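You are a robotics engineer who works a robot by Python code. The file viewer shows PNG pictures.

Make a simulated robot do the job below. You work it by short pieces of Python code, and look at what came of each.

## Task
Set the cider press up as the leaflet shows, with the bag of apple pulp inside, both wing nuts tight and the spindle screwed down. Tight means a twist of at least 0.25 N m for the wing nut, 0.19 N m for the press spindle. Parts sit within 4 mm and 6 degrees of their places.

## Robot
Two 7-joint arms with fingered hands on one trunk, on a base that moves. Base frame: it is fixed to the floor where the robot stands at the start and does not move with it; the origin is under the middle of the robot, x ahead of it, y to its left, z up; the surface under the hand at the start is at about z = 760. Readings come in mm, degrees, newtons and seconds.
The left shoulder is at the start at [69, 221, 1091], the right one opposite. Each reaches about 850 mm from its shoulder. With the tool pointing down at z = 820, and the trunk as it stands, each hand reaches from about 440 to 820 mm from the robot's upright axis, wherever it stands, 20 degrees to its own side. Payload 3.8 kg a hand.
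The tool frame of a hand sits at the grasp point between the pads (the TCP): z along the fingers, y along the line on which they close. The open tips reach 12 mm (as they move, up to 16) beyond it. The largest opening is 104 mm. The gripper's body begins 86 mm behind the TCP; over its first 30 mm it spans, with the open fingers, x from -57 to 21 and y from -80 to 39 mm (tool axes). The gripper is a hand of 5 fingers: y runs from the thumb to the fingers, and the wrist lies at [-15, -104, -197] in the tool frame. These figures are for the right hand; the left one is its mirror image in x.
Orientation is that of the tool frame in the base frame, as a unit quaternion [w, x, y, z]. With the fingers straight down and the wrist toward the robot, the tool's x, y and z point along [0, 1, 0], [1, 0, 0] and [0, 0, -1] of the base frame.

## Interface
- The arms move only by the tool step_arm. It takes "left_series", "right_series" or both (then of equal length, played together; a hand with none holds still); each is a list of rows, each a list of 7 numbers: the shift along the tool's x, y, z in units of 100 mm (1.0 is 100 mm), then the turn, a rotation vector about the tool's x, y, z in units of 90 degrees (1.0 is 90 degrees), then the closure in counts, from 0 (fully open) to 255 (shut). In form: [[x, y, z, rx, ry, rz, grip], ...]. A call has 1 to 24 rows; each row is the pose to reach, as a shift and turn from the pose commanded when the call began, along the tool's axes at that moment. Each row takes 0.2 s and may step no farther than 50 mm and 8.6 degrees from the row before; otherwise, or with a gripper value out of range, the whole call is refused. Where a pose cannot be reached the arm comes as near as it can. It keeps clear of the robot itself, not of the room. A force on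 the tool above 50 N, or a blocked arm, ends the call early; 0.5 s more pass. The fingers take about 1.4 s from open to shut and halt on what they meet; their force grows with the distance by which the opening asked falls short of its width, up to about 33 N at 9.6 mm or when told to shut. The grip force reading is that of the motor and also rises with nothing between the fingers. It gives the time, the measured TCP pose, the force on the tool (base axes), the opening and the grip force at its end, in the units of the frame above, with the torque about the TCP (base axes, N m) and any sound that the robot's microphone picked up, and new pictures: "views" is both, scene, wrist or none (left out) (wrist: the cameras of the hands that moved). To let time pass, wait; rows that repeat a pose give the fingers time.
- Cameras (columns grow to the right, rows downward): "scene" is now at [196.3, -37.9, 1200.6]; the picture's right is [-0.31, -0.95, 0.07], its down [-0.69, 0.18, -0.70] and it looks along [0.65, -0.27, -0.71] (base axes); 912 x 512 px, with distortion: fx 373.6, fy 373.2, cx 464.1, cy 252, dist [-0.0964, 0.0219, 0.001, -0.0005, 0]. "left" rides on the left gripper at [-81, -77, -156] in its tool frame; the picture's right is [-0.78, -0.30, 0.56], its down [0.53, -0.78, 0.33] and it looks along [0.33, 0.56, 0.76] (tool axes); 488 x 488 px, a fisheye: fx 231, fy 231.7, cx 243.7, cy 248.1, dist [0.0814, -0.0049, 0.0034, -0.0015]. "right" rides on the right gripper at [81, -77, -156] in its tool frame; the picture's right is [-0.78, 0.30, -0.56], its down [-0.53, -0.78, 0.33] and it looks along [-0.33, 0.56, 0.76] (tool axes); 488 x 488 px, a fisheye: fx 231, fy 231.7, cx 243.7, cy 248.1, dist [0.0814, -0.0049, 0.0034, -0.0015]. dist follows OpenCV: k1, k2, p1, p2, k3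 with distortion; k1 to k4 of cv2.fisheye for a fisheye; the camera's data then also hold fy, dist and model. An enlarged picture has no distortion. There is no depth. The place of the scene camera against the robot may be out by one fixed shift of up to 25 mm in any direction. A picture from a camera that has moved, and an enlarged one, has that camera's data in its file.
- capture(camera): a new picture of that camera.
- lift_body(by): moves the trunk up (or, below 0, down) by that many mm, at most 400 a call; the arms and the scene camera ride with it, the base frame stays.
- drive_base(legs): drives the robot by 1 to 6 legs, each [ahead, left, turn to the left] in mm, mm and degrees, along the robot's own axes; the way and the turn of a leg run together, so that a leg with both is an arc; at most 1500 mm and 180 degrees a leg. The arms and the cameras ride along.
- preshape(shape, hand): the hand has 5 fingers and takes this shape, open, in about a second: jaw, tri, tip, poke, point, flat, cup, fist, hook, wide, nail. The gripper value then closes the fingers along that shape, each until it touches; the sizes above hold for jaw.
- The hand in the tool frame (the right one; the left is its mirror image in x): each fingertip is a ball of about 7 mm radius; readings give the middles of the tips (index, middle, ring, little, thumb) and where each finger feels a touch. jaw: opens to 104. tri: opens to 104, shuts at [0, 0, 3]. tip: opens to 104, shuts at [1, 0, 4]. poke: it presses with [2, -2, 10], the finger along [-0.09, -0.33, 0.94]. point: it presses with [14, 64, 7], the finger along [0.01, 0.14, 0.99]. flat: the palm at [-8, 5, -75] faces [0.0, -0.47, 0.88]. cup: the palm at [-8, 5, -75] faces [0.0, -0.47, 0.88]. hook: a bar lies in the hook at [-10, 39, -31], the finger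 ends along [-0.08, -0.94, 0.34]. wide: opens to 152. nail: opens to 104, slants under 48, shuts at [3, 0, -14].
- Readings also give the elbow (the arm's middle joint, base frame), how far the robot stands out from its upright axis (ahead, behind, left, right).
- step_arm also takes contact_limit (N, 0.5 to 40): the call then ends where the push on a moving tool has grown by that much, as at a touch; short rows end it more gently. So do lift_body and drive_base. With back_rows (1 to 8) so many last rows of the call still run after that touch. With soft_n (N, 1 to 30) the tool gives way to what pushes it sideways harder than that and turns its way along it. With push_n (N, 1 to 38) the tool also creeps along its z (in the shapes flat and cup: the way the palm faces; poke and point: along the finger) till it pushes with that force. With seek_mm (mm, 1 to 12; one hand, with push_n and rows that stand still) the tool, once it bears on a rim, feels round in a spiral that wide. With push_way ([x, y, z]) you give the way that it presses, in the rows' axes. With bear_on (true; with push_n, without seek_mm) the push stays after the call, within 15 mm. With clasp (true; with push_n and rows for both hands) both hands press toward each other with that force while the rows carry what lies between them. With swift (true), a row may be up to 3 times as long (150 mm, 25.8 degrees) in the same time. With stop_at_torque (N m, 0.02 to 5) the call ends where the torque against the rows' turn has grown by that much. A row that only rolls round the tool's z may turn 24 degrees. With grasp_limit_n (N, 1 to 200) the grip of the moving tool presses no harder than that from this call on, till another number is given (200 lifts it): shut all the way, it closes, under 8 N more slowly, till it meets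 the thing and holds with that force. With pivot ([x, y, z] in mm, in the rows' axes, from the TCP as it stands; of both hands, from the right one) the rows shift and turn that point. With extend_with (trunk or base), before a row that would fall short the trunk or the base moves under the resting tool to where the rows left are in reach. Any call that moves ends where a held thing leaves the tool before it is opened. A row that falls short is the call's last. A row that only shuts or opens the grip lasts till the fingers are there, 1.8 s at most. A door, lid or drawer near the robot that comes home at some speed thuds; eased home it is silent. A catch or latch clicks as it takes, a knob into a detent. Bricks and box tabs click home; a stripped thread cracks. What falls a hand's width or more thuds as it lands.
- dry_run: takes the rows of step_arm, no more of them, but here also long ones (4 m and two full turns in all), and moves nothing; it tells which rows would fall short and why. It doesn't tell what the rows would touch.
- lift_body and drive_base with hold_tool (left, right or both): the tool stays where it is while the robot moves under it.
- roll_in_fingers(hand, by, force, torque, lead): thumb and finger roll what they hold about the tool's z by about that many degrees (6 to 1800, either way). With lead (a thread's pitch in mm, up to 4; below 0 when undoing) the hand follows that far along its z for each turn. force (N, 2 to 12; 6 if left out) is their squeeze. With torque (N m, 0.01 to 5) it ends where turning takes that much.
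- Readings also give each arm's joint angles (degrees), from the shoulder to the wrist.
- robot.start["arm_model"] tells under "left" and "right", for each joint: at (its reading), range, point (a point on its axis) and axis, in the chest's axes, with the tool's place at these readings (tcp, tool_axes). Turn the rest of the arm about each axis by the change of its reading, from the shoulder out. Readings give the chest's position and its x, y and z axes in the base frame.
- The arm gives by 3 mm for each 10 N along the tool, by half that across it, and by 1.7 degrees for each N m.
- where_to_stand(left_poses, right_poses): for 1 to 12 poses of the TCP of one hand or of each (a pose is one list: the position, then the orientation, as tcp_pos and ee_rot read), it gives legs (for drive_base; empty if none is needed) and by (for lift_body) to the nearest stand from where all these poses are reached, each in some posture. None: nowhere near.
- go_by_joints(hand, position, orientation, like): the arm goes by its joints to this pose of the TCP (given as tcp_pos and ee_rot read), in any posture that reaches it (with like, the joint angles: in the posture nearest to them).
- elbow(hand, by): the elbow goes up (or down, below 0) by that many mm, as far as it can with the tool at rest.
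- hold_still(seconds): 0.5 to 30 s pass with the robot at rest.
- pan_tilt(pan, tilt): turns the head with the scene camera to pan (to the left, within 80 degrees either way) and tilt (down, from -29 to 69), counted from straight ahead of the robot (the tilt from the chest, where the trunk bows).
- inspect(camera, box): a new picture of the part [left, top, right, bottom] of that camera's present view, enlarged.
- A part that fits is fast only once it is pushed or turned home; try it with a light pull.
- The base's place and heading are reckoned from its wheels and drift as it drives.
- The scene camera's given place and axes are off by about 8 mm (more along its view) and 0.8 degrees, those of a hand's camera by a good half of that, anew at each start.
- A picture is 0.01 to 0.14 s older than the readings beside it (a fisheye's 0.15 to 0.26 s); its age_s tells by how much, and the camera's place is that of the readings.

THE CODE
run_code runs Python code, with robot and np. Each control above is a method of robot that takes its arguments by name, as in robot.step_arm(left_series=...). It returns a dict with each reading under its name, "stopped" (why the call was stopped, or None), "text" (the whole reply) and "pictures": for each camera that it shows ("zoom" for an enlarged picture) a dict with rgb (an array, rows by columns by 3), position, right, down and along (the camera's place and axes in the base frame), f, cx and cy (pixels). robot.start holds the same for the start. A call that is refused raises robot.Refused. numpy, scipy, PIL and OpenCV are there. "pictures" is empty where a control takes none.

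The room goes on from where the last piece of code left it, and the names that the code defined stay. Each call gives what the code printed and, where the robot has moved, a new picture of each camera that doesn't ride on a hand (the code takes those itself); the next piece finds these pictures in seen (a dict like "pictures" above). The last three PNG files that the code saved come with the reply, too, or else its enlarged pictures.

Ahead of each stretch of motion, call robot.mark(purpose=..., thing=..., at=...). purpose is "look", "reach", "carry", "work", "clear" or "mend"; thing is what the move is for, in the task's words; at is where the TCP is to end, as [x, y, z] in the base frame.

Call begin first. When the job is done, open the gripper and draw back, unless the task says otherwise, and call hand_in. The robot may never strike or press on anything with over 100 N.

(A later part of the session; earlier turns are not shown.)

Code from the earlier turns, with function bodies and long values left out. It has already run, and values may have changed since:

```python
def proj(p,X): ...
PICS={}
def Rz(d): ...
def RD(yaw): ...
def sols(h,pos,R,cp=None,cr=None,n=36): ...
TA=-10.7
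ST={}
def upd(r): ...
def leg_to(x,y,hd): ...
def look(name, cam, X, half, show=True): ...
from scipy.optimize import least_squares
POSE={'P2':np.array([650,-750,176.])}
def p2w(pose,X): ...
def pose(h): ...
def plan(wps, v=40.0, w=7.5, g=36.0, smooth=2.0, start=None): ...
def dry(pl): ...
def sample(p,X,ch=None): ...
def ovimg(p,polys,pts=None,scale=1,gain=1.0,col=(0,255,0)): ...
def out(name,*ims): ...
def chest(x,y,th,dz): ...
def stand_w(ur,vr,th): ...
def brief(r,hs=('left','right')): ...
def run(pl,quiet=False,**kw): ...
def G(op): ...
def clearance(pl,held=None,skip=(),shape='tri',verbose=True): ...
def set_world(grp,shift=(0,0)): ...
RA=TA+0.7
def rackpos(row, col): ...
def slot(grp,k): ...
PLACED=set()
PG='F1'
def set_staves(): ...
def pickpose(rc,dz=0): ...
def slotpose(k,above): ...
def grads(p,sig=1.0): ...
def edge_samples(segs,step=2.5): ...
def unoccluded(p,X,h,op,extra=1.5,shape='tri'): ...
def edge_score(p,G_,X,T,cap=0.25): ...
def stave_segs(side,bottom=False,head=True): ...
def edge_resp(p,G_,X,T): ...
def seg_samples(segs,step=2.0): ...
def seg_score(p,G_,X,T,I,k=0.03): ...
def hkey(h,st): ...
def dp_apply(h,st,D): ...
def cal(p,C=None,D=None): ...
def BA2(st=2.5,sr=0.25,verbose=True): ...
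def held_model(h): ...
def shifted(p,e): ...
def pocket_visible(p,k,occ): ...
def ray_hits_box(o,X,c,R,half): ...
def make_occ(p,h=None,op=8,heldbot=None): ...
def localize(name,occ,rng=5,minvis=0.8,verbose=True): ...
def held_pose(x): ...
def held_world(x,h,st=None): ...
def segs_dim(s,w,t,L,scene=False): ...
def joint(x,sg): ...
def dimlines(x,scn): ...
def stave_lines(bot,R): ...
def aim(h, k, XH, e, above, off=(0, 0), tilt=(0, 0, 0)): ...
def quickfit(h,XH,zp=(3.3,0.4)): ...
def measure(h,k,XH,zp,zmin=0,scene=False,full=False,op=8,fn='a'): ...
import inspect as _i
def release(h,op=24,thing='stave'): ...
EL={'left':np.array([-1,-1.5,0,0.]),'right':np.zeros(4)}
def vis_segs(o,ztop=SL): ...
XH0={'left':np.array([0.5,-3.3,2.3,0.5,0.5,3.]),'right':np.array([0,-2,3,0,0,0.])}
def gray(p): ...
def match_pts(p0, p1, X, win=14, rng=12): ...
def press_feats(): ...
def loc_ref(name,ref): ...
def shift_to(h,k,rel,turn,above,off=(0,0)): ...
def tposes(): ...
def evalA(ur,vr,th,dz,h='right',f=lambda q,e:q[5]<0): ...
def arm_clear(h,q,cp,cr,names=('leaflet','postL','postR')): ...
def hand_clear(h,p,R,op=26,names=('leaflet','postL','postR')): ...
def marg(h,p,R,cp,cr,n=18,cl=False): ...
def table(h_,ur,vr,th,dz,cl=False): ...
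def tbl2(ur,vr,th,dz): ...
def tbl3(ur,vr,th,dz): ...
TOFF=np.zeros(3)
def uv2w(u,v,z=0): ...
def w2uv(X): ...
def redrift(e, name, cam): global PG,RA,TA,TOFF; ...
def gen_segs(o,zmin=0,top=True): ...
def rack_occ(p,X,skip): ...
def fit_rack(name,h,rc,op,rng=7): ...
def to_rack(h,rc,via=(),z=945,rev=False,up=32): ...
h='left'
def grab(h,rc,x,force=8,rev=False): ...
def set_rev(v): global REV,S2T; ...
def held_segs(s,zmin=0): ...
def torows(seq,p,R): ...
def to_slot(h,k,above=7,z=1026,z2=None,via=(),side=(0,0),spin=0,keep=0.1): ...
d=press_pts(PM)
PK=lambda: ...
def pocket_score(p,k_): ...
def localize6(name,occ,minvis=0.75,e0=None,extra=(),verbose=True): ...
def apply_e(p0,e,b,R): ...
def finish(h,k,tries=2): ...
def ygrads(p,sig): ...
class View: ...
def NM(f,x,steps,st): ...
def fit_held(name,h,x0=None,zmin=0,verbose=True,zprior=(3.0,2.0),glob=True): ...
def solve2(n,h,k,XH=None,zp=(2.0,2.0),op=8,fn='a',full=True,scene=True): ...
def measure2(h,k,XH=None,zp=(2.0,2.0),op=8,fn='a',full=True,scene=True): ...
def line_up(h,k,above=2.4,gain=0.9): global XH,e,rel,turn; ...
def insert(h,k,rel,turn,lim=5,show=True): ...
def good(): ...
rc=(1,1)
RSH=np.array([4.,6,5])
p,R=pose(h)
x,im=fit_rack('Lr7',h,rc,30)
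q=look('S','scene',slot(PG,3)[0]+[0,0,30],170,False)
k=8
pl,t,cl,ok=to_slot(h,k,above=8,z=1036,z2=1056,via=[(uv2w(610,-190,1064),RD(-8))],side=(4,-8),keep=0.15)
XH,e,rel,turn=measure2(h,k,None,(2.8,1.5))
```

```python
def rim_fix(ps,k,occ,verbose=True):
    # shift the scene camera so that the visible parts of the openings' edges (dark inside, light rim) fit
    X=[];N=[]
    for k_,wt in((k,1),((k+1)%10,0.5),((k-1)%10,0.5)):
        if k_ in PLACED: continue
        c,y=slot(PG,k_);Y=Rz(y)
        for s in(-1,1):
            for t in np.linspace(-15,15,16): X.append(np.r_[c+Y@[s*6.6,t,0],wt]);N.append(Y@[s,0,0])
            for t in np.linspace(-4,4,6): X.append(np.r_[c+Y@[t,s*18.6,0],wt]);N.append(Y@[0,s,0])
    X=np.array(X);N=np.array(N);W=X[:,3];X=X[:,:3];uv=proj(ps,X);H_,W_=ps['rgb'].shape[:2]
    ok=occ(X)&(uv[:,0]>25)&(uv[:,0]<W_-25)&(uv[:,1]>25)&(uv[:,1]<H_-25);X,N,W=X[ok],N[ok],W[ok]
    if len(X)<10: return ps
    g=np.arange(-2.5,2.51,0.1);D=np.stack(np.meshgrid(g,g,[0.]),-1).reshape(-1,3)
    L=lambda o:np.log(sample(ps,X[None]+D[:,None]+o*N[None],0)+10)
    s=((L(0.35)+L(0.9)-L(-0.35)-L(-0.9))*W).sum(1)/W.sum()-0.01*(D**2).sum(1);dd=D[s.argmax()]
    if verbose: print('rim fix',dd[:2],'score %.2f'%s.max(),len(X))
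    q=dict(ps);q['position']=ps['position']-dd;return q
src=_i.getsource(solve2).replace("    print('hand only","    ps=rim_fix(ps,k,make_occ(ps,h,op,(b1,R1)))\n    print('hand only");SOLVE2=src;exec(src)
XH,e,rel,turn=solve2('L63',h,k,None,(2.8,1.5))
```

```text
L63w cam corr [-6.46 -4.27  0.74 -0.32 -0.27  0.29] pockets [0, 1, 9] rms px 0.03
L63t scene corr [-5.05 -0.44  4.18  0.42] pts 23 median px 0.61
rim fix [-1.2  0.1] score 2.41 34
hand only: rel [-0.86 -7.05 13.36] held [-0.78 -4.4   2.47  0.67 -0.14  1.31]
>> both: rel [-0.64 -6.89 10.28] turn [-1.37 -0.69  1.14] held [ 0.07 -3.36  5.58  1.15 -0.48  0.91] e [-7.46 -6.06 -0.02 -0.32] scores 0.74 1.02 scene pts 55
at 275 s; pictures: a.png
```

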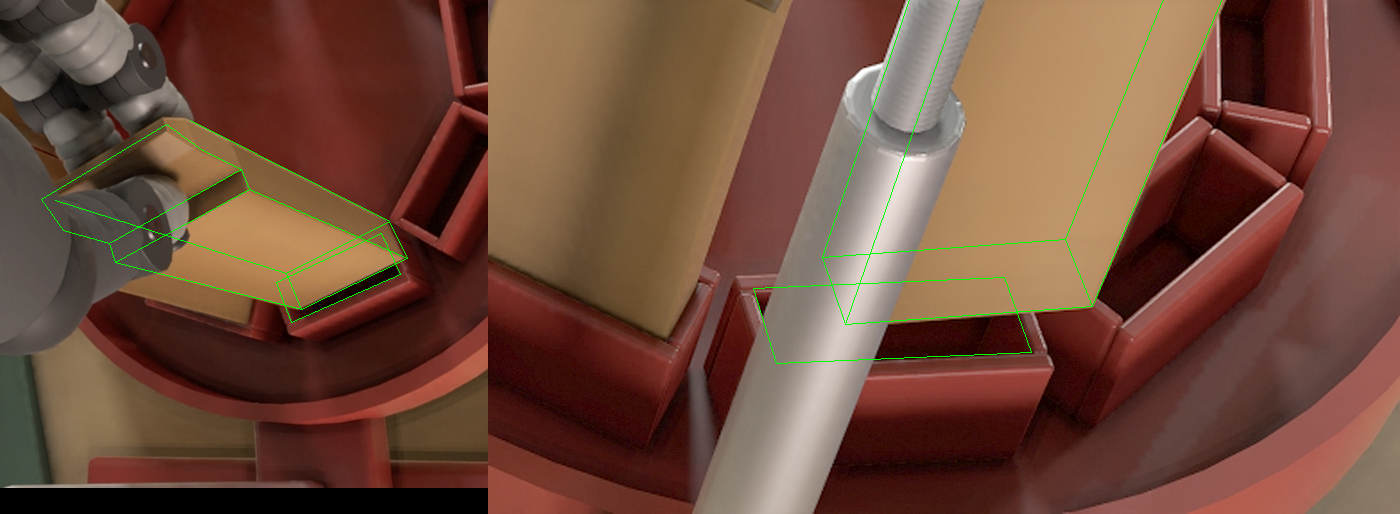

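```python
def good(): return abs(rel[0])+0.3*abs(turn[2])<1.3 and abs(rel[1])<1.4 and 0.3<rel[2]<4.5
line_up(h,k,2.2,0.95);print(good())
if good(): dep=insert(h,k,rel*[0.6,0.6,1],turn*[1,1,0])
```

```text
L64w cam corr [-5.61 -5.38  0.55  0.03 -0.38  0.34] pockets [0, 1, 9] rms px 0.07
L64t scene corr [-5.85  0.07  5.42  0.42] pts 26 median px 0.52
rim fix [-1.3 -0.2] score 2.33 46
hand only: rel [0.02 0.5  4.85] held [-0.01 -5.15  3.34  0.78 -0.06  1.03]
>> both: rel [0.28 0.77 3.04] turn [-1.22 -0.78  1.53] held [ 0.59 -4.47  5.17  1.02 -0.22  0.88] e [-7.23 -7.13 -0.41  0.03] scores 0.80 0.99 scene pts 49
True
t=278.4 stopped=stopped in row 9 (left hand): the force on the tool changed by as much as was asked; the commanded pose now lies on the row's line, as far along as the tool got
 left: [ 494.9 -413.5  917.5] yaw -6.3 z[ 0.03 -0.01 -1.  ] F[-0.6, 0.1, -0.2] T[0.0, 0.01, 0.0] open 2.2 gf 8.4 q[ 62  32 -78  93  27 -95 103] elb[ 472  -68 1144]
 {'left_touch': [[-8.7, 1.6, 3.4], [7.7, 2.7, 4.3], None, None, [-0.5, -4.7, 3.3]]}
depth 21.8
at 278 s; pictures: scene, m.png, a.png
```

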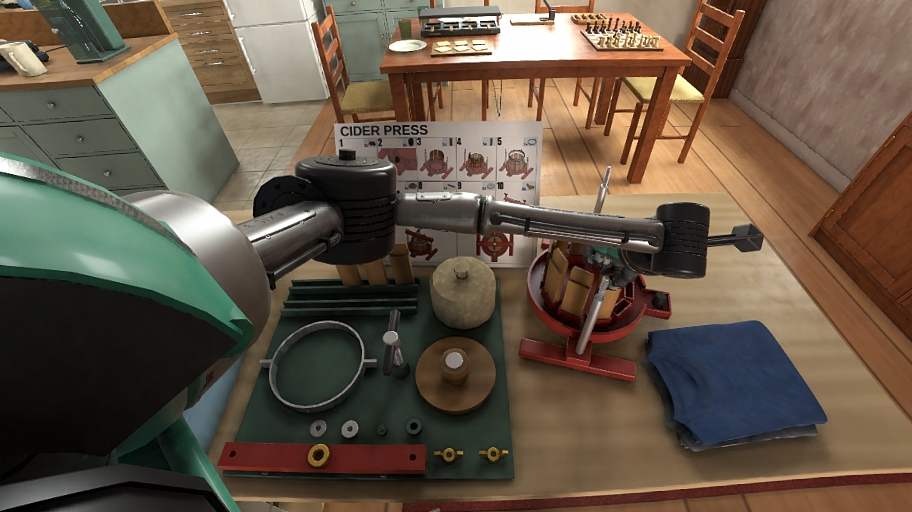

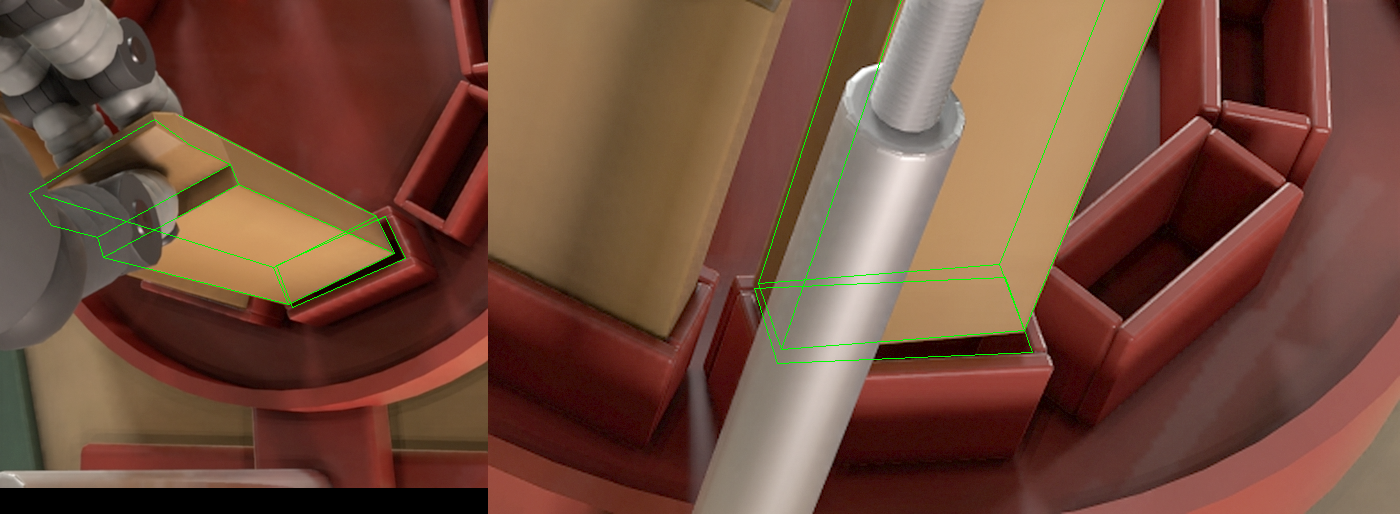

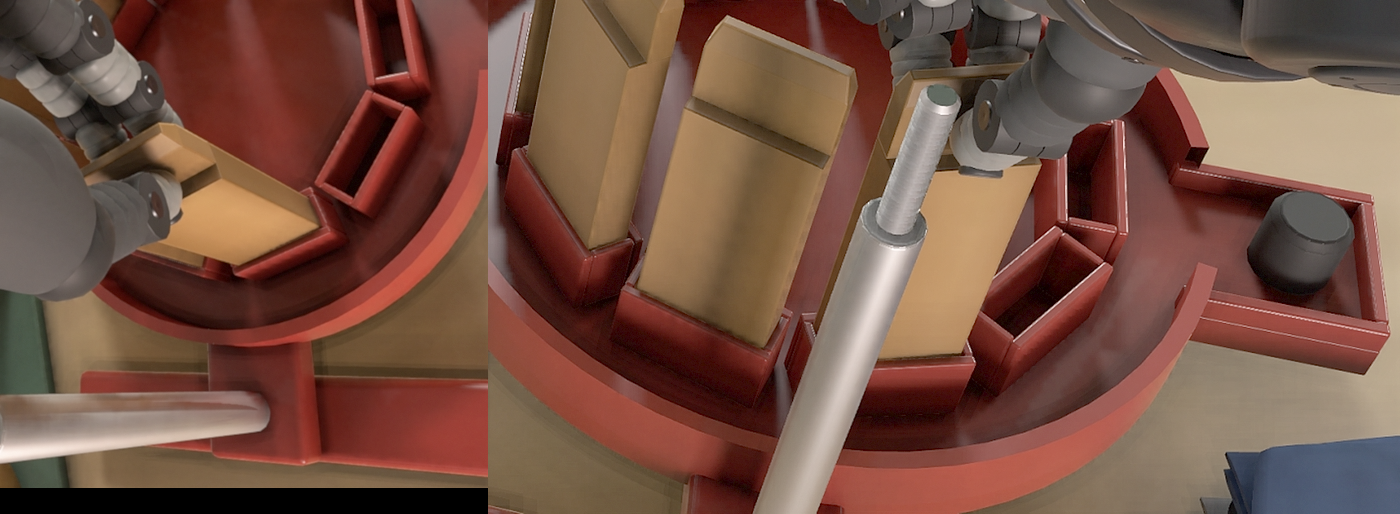

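```python
PLACED.add(k);set_staves();EL[h]=e.copy()
rc=(1,2);RSH=np.array([3.,4,6.5])
release(h,20)
p,R=pose(h)
pl,pp,cl,ok=to_rack(h,rc,via=[(p+uv2w(45,35,75)-TOFF,R)],z=950,rev=False,up=34)
assert ok and cl>-6
robot.mark(purpose='reach',thing='stave',at=list(pickpose(rc)[0]))
r=run(pl)
look('Lr8',h,rackpos(*rc)+RSH+[0,0,95],55,False)
x,im=fit_rack('Lr8',h,rc,30)
q=look('S','scene',slot(PG,8)[0]+[30,0,30],170,False)
out('a',im,ovimg(q,[],gain=1.4))
```

```text
clear: l-placed -5@1[ -1 -18   3] | l-rack 16@15[ -1 -22   3] | l-postL 21@1[  35  -35 -115] | l-leaflet 62@15[ -9  33 -14] | l-bag 68@9[ -1 -22   3]
16 rows; every row is in reach
left fingertips at the last pose, as now bent (base frame): [[708.0, 8.0, 878.0], [711.0, 24.0, 878.0], [692.0, 45.0, 940.0], [692.0, 58.0, 946.0], [675.0, 23.0, 879.0]]
t=283.3 stopped=None
 left: [693.8  20.7 920.6] yaw -10.2 z[ 0.01 -0.   -1.  ] F[-0.3, -1.1, -0.4] T[0.0, 0.01, 0.01] open 29.1 gf 0.0 q[ 49 110 -83 112  41 -34  81] elb[ 414  249 1317]
rack fit [-0.95  1.12  0.92 -0.22] score 0.665 (coarse 0.673, median 0.360) 134
at 283 s; pictures: scene, a.png
```

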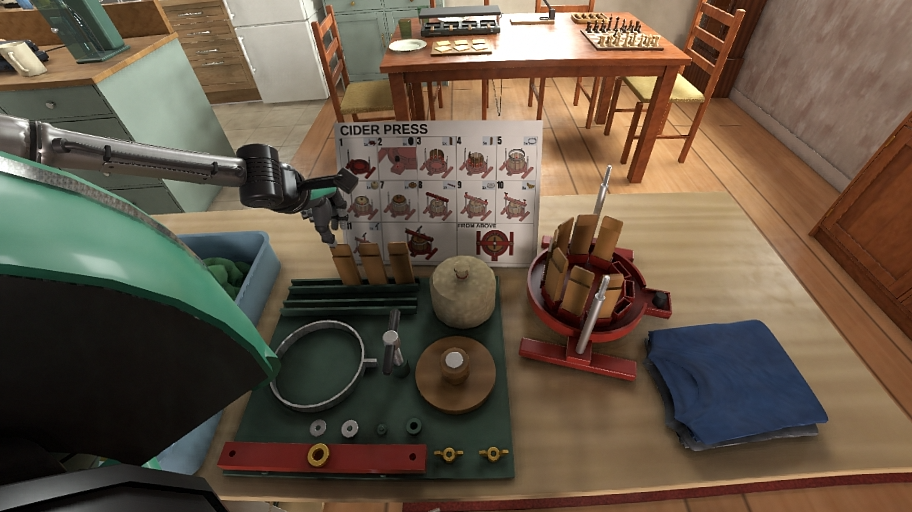

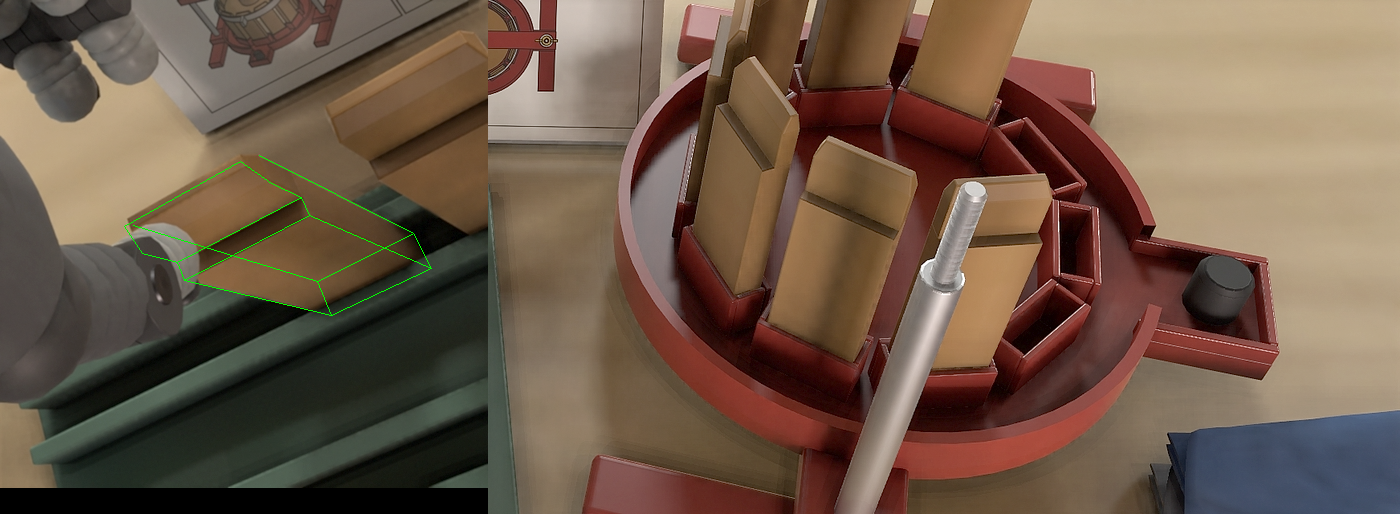

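```python
grab(h,rc,x-[0,0,1.0,0])
k=9;XH0['left']=np.array([0.5,-3.4,3.5,1.6,0,1.5]);EL['left']=np.array([-7.5,-7.5,-1,0.1])
pl,t,cl,ok=to_slot(h,k,above=7,z=1036,z2=1056,via=[(uv2w(625,-210,1064),RD(15))],side=(3,-8),keep=0.15)
assert ok and cl>0
robot.mark(purpose='carry',thing='stave',at=list(t[0]))
r=run(pl);print(ST['left_fingertips'])
XH,e,rel,turn=measure2(h,k,None,(3.5,1.5),scene=False)
```

```text
t 286.1 gf 8.0 [-8.3, 5.9, 4.1] [9.4, 7.4, 3.4] [-0.1, -11.3, 3.1] [[-9.1, 1.2, 5.2], [8.5, 1.1, 4.2], None, None, [-0.2, -6.1, 2.4]] [1.1, -0.6, -0.3]
clear: l-placed 7@22[12 -2 -6] | l-rack 17@5[-12  -2 107] | l-cloth 43@22[-12  -2 107] | l-postL 44@22[ 35  -5 -95] | l-bag 48@10[-12  -2 107]
22 rows; every row is in reach
left fingertips at the last pose, as now bent (base frame): [[515.0, -462.0, 910.0], [507.0, -446.0, 912.0], [486.0, -440.0, 975.0], [480.0, -431.0, 981.0], [496.0, -463.0, 912.0]]
t=290.7 stopped=None
 left: [ 506.6 -459.7  948. ] yaw 28.4 z[ 0.02  0.01 -1.  ] F[0.1, -0.7, 0.1] T[0.01, -0.01, -0.01] open 1.5 gf 8.2 q[  80   11  -92   58   52 -104  127] elb[ 425 -177 1208]
 {'left_touch': [[-9.9, 0.5, 3.4], [8.8, 3.2, 3.9], None, None, [0.3, -5.4, 3.8]]}
[[-8.3, 5.9, 4.1], [9.0, 7.8, 2.8], [25.1, -5.3, -64.9], [37.3, -6.0, -69.9], [-0.1, -11.3, 3.1]]
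L65w cam corr [-8.08 -4.97  2.78  0.24 -0.19 -0.02] pockets [0, 1] rms px 0.07
L65t scene corr [-5.56  0.35  5.08  0.35] pts 18 median px 0.41
rim fix [-1.3 -0.1] score 2.75 15
hand only: rel [-2.14 -1.35 13.37] held [ 0.33 -4.93  3.5   1.66  0.5   3.95]
>> both: rel [-2.15 -1.36 13.47] turn [ 0.35  0.62 -2.58] held [ 0.29 -5.    3.4   1.63  0.52  3.93] e [-8.44 -5.75  2.44  0.24] scores 0.83 0.00 scene pts 0
at 291 s; pictures: scene, a.png
```

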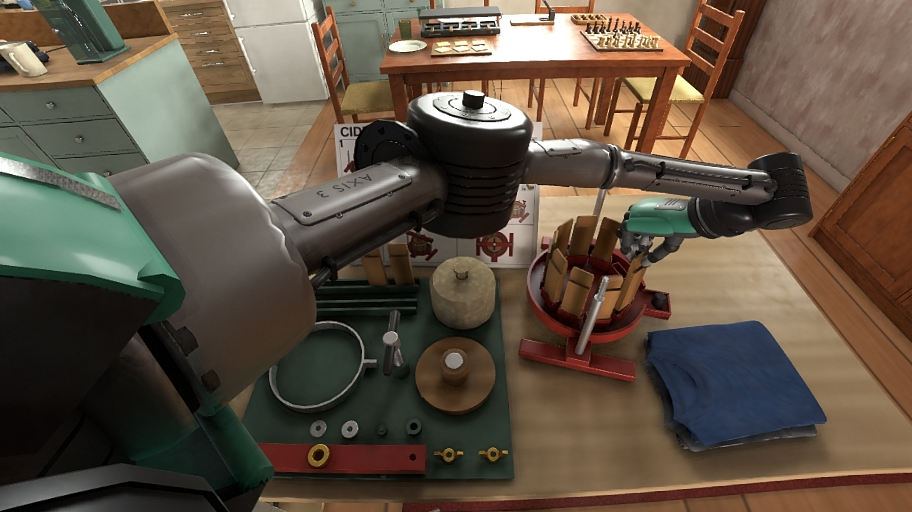

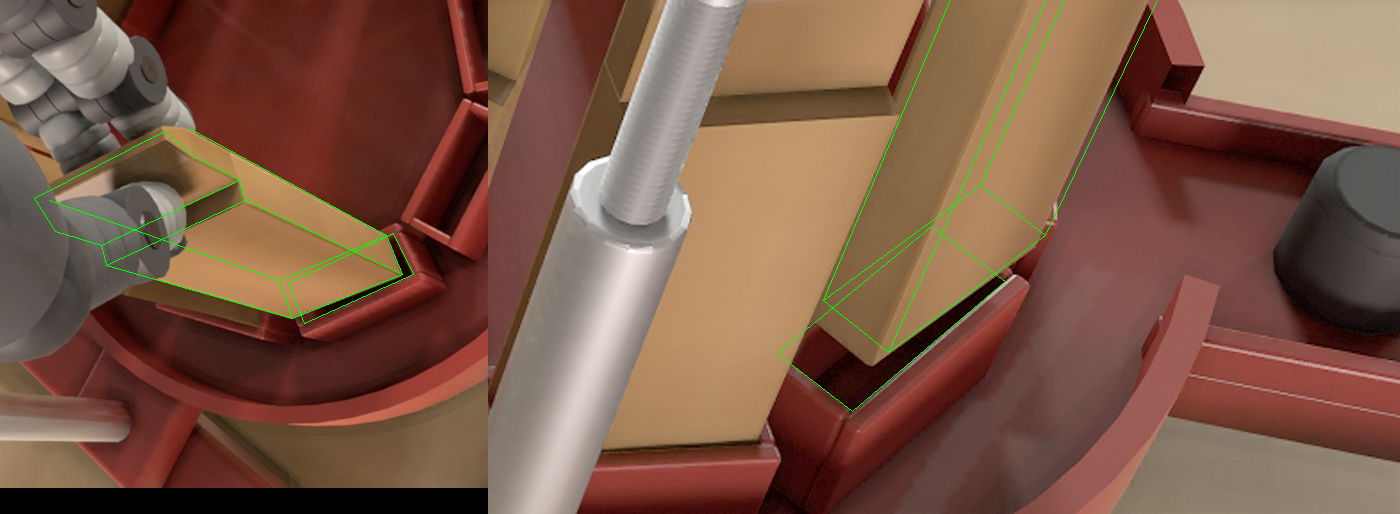

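```python
XH,e,rel,turn=solve2('L65',h,k,XH,(4.5,2.0),full=False,fn='b')
assert np.abs(rel[:2]).max()<6 and 5<rel[2]<15
line_up(h,k,2.2,0.95);print(good())
if good(): dep=insert(h,k,rel*[0.6,0.6,1],turn*[1,1,0])
```

```text
L65w cam corr [-8.14 -5.03  2.95  0.24 -0.19 -0.03] pockets [0, 1] rms px 0.08
L65t scene corr [-5.56  0.35  5.08  0.35] pts 18 median px 0.41
rim fix [-1.3 -0.1] score 2.75 15
hand only: rel [-2.15 -1.36 13.47] held [ 0.32 -4.98  3.58  1.62  0.53  3.93]
>> both: rel [-1.35 -0.48  9.95] turn [ 0.16  0.97 -2.96] held [ 1.51 -3.51  7.14  1.99  0.33  4.32] e [-8.45 -5.8   2.61  0.24] scores 0.80 0.90 scene pts 96
L66w cam corr [-7.7  -6.92  1.65  0.44 -0.29  0.02] pockets [0, 1] rms px 0.07
L66t scene corr [-5.38  0.18  4.78  0.39] pts 18 median px 0.51
hand only: rel [-0.01 -0.06  3.95] held [ 1.39 -3.88  3.6   1.86  0.41  3.91]
>> both: rel [-0.04  0.04  2.28] turn [ 0.11  1.24 -0.25] held [ 1.83 -3.09  5.31  2.3   0.19  4.73] e [-8.62 -8.1   1.1   0.44] scores 0.77 0.74 scene pts 99
True
t=293.9 stopped=stopped in row 9 (left hand): the force on the tool changed by as much as was asked; the commanded pose now lies on the row's line, as far along as the tool got
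 left: [ 506.8 -459.3  916.6] yaw 31.3 z[ 0.02  0.01 -1.  ] F[0.0, -0.4, -0.3] T[-0.01, -0.04, -0.01] open 1.9 gf 7.6 q[  77    8  -92   52   51 -101  128] elb[ 413 -181 1190]
 {'left_touch': [[-8.8, 0.9, 3.1], [8.5, 3.0, 3.5], None, None, [-0.5, -4.7, 3.2]]}
depth 21.1
at 294 s; pictures: scene, b.png, m.png, a.png
```

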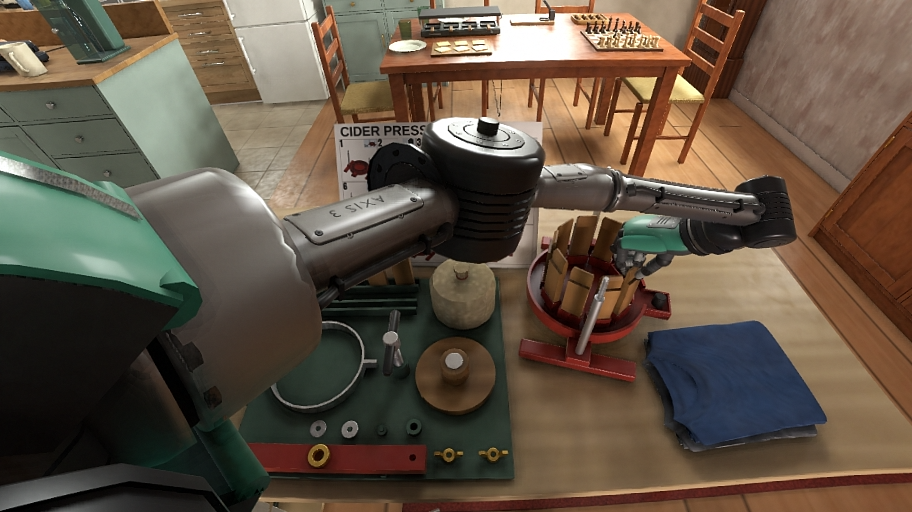

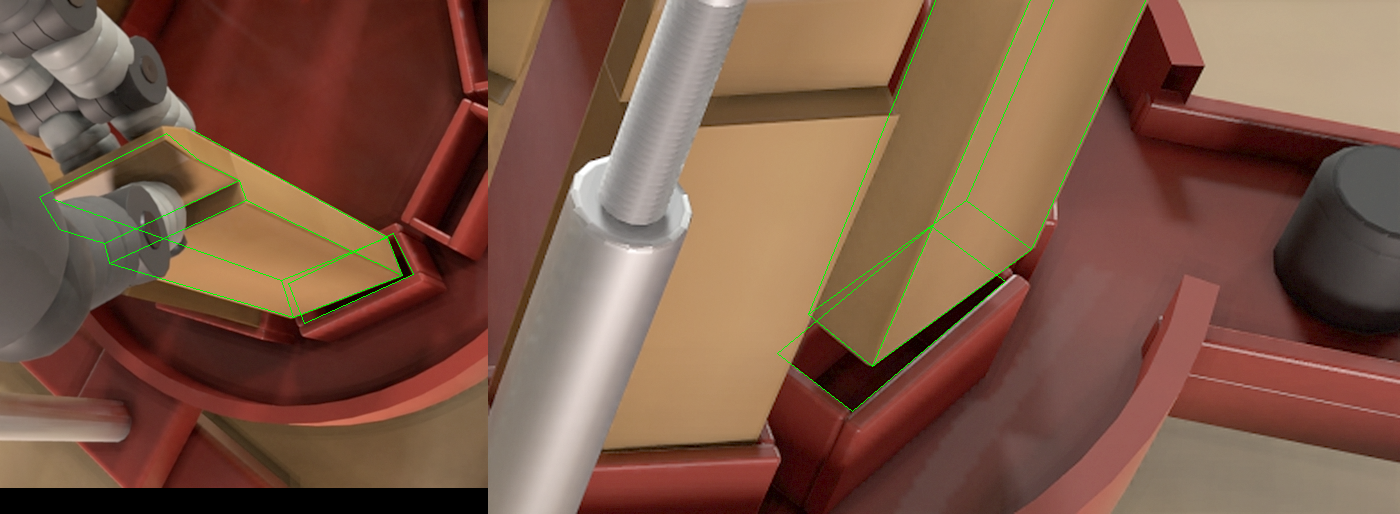

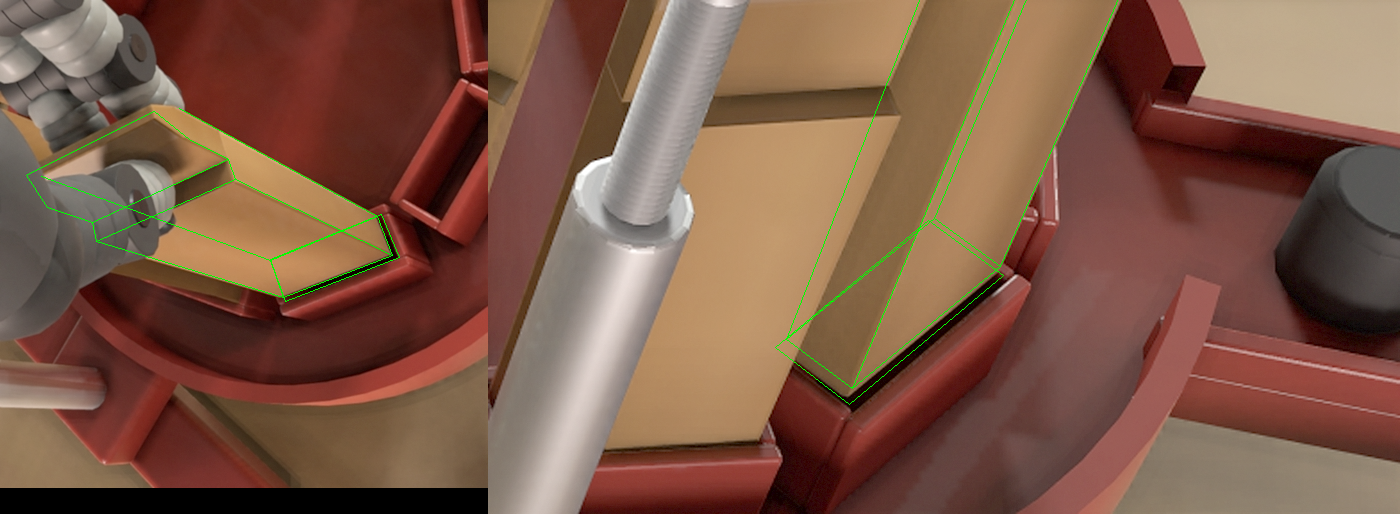

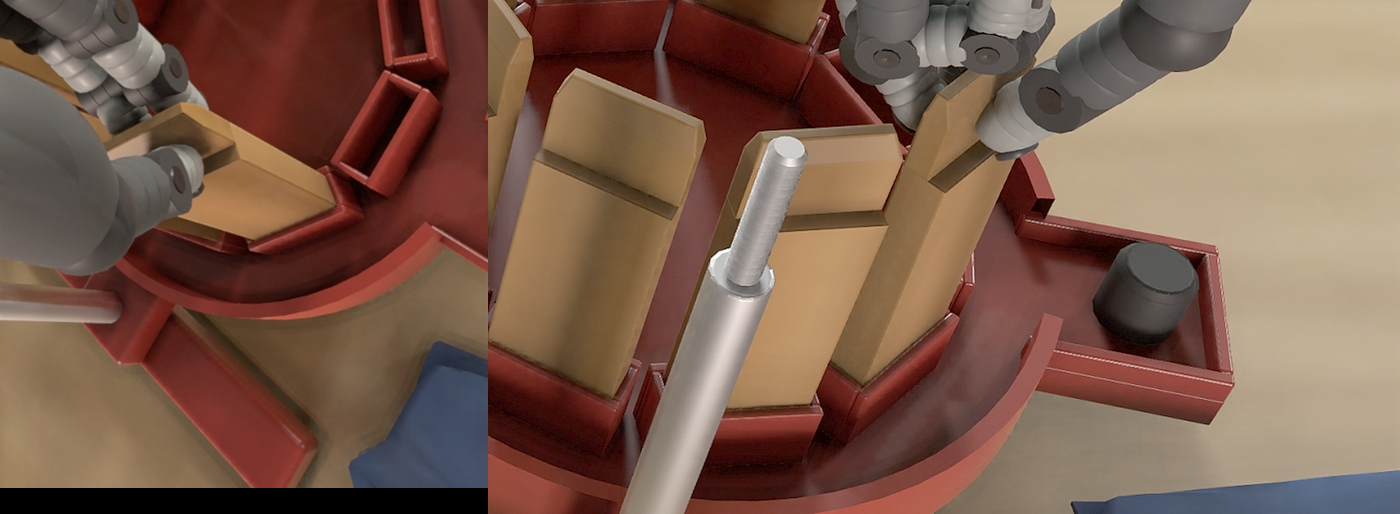

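```python
PLACED.add(k);set_staves();EL[h]=e.copy()
release(h,20)
p,R=pose(h)
pl=plan([{h:(p+[0,0,34],R,G(26)),'v':30},{h:(p+[20,40,175],RD(-20),G(30))}],v=45,w=8.1,smooth=1.5);clearance(pl);dry(pl)
def tbl4(ur,vr,th,dz):
    x,y,hd=stand_w(ur,vr,th);cp,cr=chest(x,y,hd,dz)
    M=lambda h_,ps:int(min(max([s[2] for s in sols(h_,p,R,cp,cr,48) if s[0][5]<0 and s[0][2]<10],default=-1) for p,R in ps))
    RS=RSH.copy()
    pn=[M('right',[pickpose(rc_,z_) for z_ in(0,145)]) for rc_ in((1,3),(1,4))]
    sn=[M('right',[slotpose(k_,z_) for z_ in(-24,125)]) for k_ in(1,0)]
    U=lambda u,v,z,yaw:(uv2w(u,v,z),RD(yaw+TA))
    hl=[M('left',[U(490,287,z_,0) for z_ in(778,950)]),M('left',[U(661,-221,z_,-16) for z_ in(910,960)])]
    hr=[M('right',[U(490,103,z_,0) for z_ in(778,950)]),M('right',[U(611,-397,z_,-16) for z_ in(910,1030)])]
    return min(pn+sn+hl+hr),(ur,vr,th,dz),pn,sn,hl,hr
RSH=np.zeros(3)
L=[tbl4(ur,vr,th,dz) for ur in(60,80) for vr in(-160,-130,-100,-70) for th in(4,9,14,19) for dz in(20,60,100)]
for l in sorted(L,key=lambda a:-a[0])[:12]: print(l)
```

```text
clear: l-placed -12@1[ -1 -18   3] | l-postL 51@1[ 35  -5 -95] | l-tray 84@1[ -1 -18   3] | l-cloth 113@1[ -1 -18   3] | l-postR 128@4[ -9  34 -27]
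9 rows; every row is in reach
left fingertips at the last pose, as now bent (base frame): [[538.0, -432.0, 1088.0], [543.0, -414.0, 1088.0], [527.0, -391.0, 1148.0], [530.0, -380.0, 1156.0], [508.0, -411.0, 1089.0]]
(13, (80, -130, 14, 20), [21, 32], [14, 30], [24, 13], [21, 14])
(13, (80, -100, 9, 60), [18, 30], [14, 36], [20, 13], [22, 23])
(12, (80, -160, 14, 20), [12, 26], [16, 31], [28, 19], [16, 13])
(12, (80, -100, 9, 20), [19, 31], [12, 28], [17, 15], [21, 19])
(11, (80, -160, 14, 60), [11, 25], [19, 39], [31, 17], [15, 17])
(11, (80, -130, 9, 20), [11, 25], [14, 33], [21, 21], [17, 18])
(11, (80, -130, 14, 60), [19, 32], [17, 33], [27, 11], [21, 18])
(11, (80, -100, 9, 100), [14, 27], [17, 39], [23, 11], [20, 24])
(10, (60, -130, 14, 20), [18, 31], [13, 30], [28, 10], [22, 19])
(10, (60, -100, 9, 60), [15, 28], [11, 35], [23, 10], [22, 27])
(10, (80, -160, 19, 20), [22, 33], [15, 36], [32, 11], [21, 10])
(10, (80, -130, 9, 60), [10, 24], [17, 37], [23, 19], [16, 22])
at 295 s; pictures: scene
```

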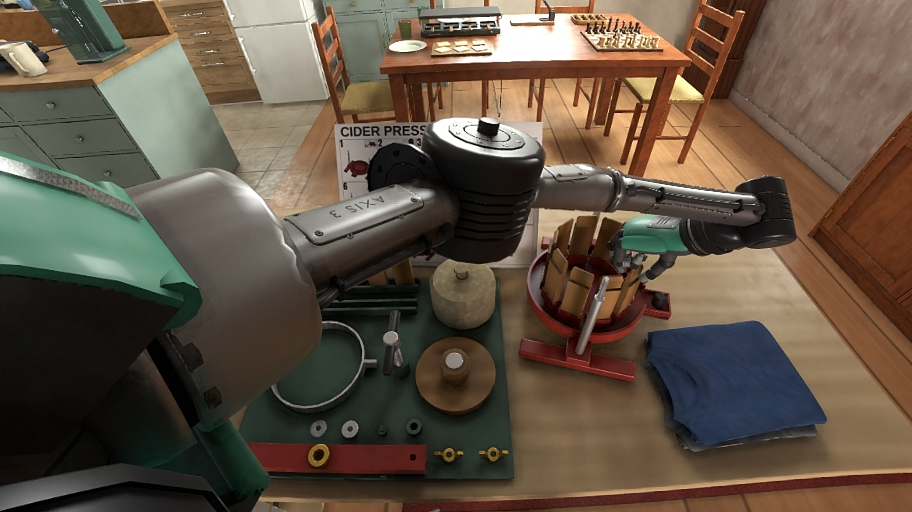

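```python
robot.mark(purpose='clear',thing='stave',at=list(pl[h][-1][0]))
r=run(pl)
FST=(65,-105,12)
robot.mark(purpose='reach',thing='stave',at=list(pickpose((1,3))[0]))
r=upd(robot.drive_base(legs=[leg_to(*stand_w(*FST))]));brief(r);print(ST['robot x, y, heading'],stand_w(*FST))
r=upd(robot.lift_body(by=-95));brief(r);print(ST['chest position'],ST['trunk travel left (down, up)'])
r=upd(robot.pan_tilt(pan=-14,tilt=44))
```

```text
t=297.9 stopped=None
 left: [ 524.2 -418.8 1090.8] yaw -19.6 z[ 0.01  0.   -1.  ] F[-0.1, 0.1, 0.1] T[0.0, 0.0, -0.01] open 30.2 gf 0.1 q[ 94  41 -89  99  55 -91  88] elb[ 506  -48 1276]
t=300.5 stopped=None
 left: [ 594.1   70.8 1090.1] yaw 32.9 z[ 0.  0. -1.] F[0.3, -0.3, 0.4] T[-0.01, 0.01, 0.0] open 30.2 gf 0.0 q[ 94  41 -89  99  54 -91  88] elb[ 286  281 1277]
 right: [ 568.2 -469.1 1125.9] yaw 49.8 z[-0.01 -0.   -1.  ] F[-0.4, -0.2, -0.6] T[0.01, -0.05, 0.0] open 35.1 gf 0.2 q[ 67  69 -47  85 101 -78 -36] elb[ 202 -601 1232]
[44.1, -119.8, 2.0] [  38.49 -121.44    0.93]
t=302.3 stopped=None
 left: [592.8  70.5 997.4] yaw 32.9 z[ 0.  0. -1.] F[-0.2, -0.8, -0.1] T[-0.02, 0.0, -0.02] open 30.2 gf 0.0 q[  69   34  -51  105   31 -110   73] elb[ 306  259 1061]
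 right: [ 567.5 -471.6 1032.2] yaw 49.8 z[-0.  0. -1.] F[0.2, 0.0, 0.0] T[0.05, -0.02, -0.04] open 35.1 gf 0.0 q[ 51  65 -19  91  92 -87 -33] elb[ 215 -593 1089]
[45.6, -117.8, 1171.0] [-242.0, 214.0]
at 304 s; pictures: scene
```

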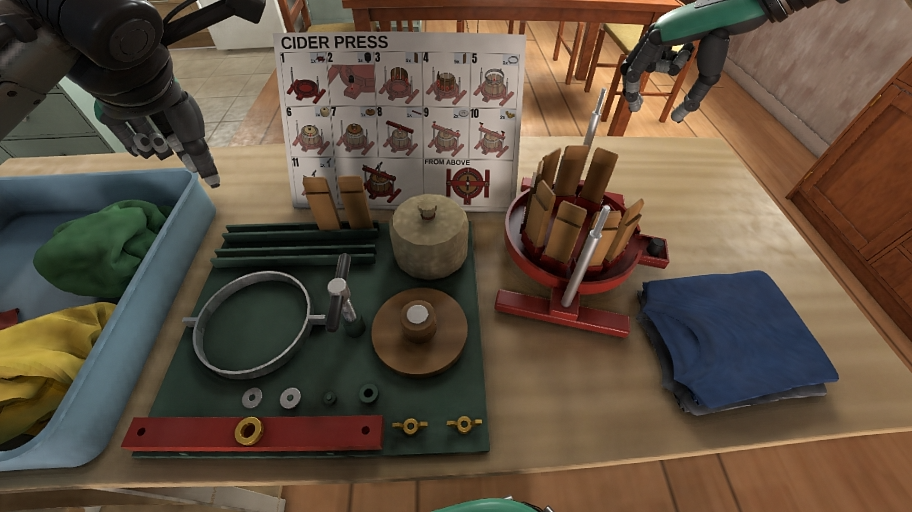

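```python
FEAT=lambda:p2w(POSE[PG],np.array([d[n] for n in d if n[:2] in('sp','ff','fb','to','sh')]))
look('S60','scene',[*POSE[PG][:2],870],250,False);look('R60','right',[*POSE[PG][:2],850],170,False)
out('a',ovimg(cal(PICS['S60']),PK(),pts=FEAT(),scale=1.5,gain=1.4));out('b',ovimg(cal(PICS['R60']),PK(),pts=FEAT(),scale=2,gain=1.4))
```

```text
at 304 s; pictures: a.png, b.png
```

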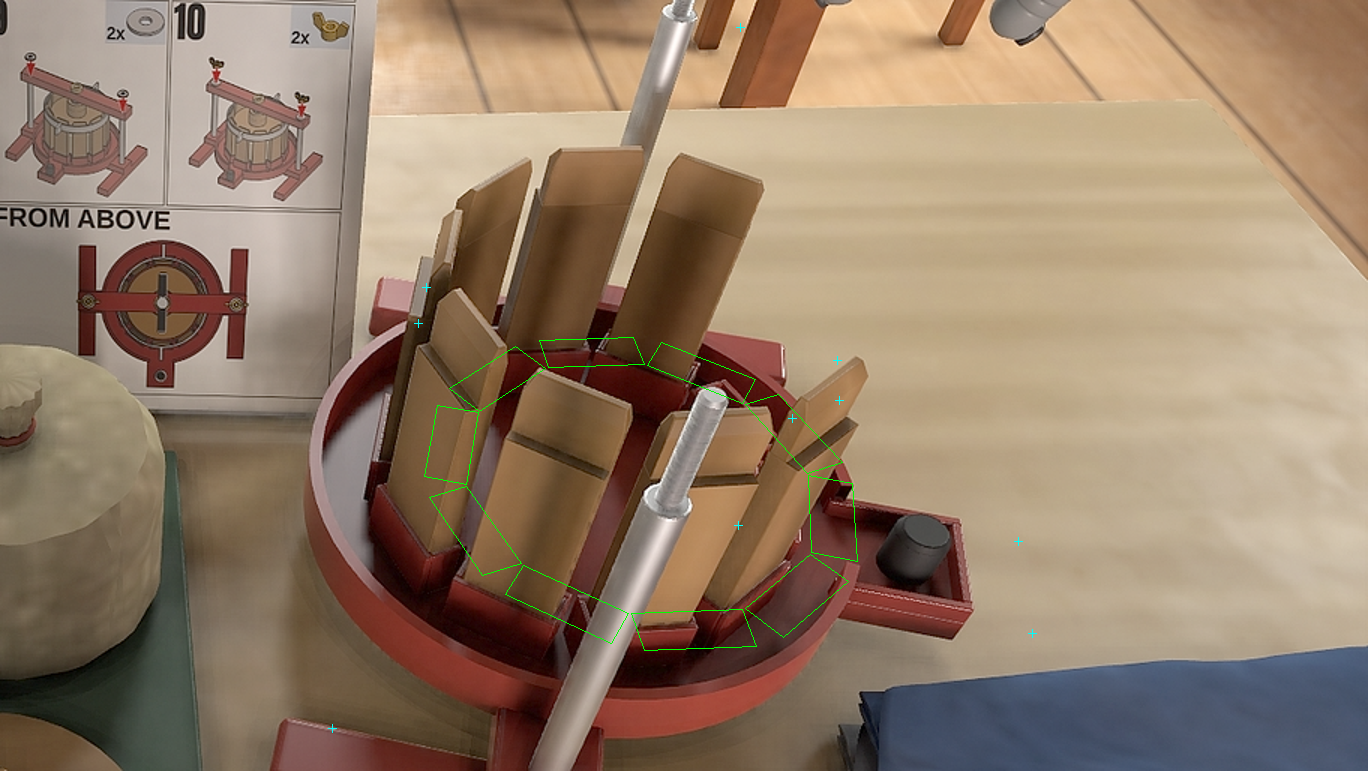

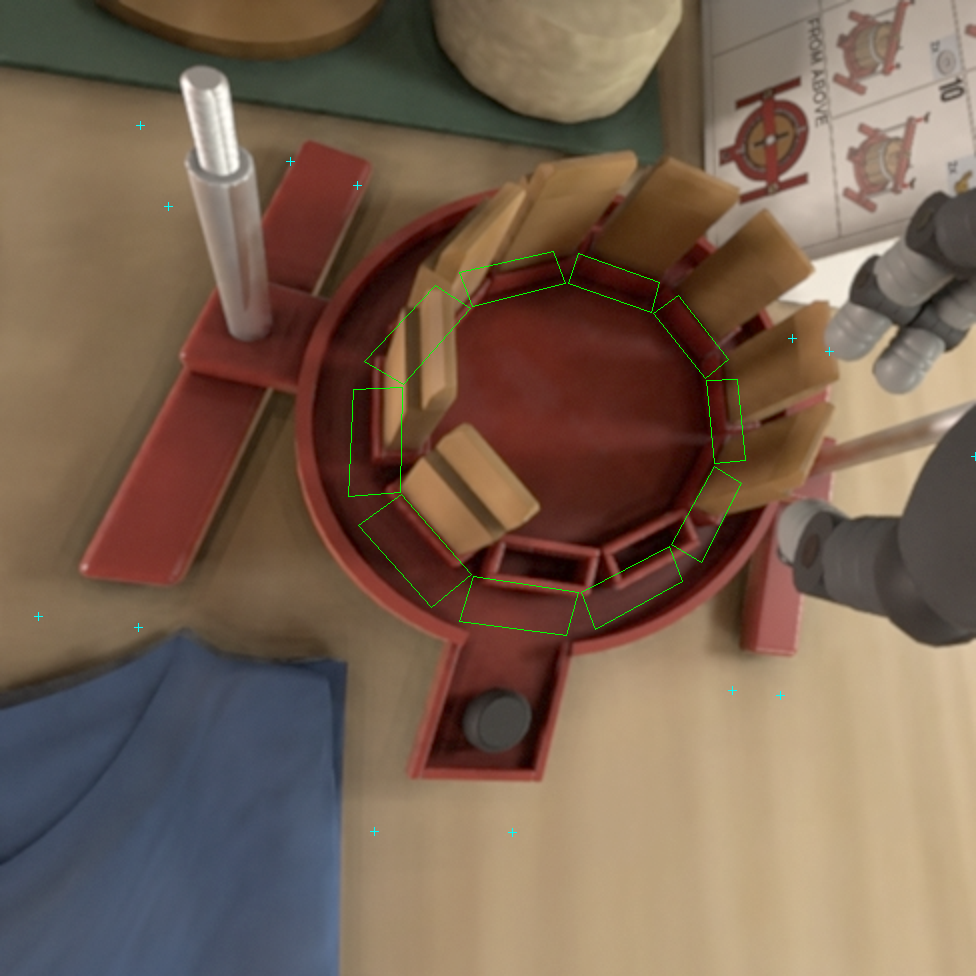

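```python
ps=cal(PICS['S60']);pr=cal(PICS['R60'])
OS={'topL':(712,398),'shL':(668,500),'shR':(679,13),'spR':(960,521),'spL':(972,608),'ffoR':(783,344),'fbiL':(287,720)}
OR={'topL':(204,82),'shL':(219,160),'spL':(411,776),'spR':(542,778),'ffoL':(82,571),'ffiL':(181,581),'ffiR':(746,651),'ffoR':(795,652),'fboL':(305,142),'fbiL':(370,163)}
def fitp(p,O,sc):
    f=lambda x:(proj(p,p2w(x,np.array([d[n] for n in O])))-np.array(list(O.values()))/sc).ravel()
    s=least_squares(f,POSE[PG],loss='soft_l1');print(s.x,np.round(s.fun.reshape(-1,2),1).tolist());return s.x
a=fitp(ps,OS,1.5);b=fitp(pr,OR,2)
def set_press(po,name):
    global TA,TOFF,RA,PG
    old=POSE[PG];dy=po[2]-old[2];TOFF=np.r_[po[:2],0]+Rz(dy)@(TOFF-np.r_[old[:2],0]);TA+=dy;RA+=dy;POSE[name]=np.array(po);PG=name;set_world(PG);set_staves()
    print('press',POSE[PG],'TA',TA,TOFF,'robot at',w2uv(np.r_[ST['robot x, y, heading'][:2],0]),ST['robot x, y, heading'][2]-TA)
set_press((a+b)/2,'G1')
out('a',ovimg(ps,PK(),pts=FEAT(),scale=1.5,gain=1.4));out('b',ovimg(pr,PK(),pts=FEAT(),scale=2,gain=1.4))
```

```text
[ 572.06 -412.48 -115.66] [[2.2, -1.4], [-0.1, 2.2], [-1.2, 0.5], [-0.5, -1.1], [0.5, 1.4], [0.6, 0.3], [-2.8, -4.0]]
[ 571.27 -416.58 -115.85] [[-1.3, -2.5], [-0.4, 0.9], [0.4, -0.2], [0.1, 0.5], [1.1, 0.5], [-0.9, 1.1], [1.6, -0.8], [0.1, 1.4], [3.1, -2.4], [3.3, -1.3]]
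press [ 571.67 -414.53 -115.75] TA -10.117672775174695 [0.11 0.91 0.  ] robot at [  64.4  -111.02    0.  ] 12.017672775174695
at 304 s; pictures: a.png, b.png
```

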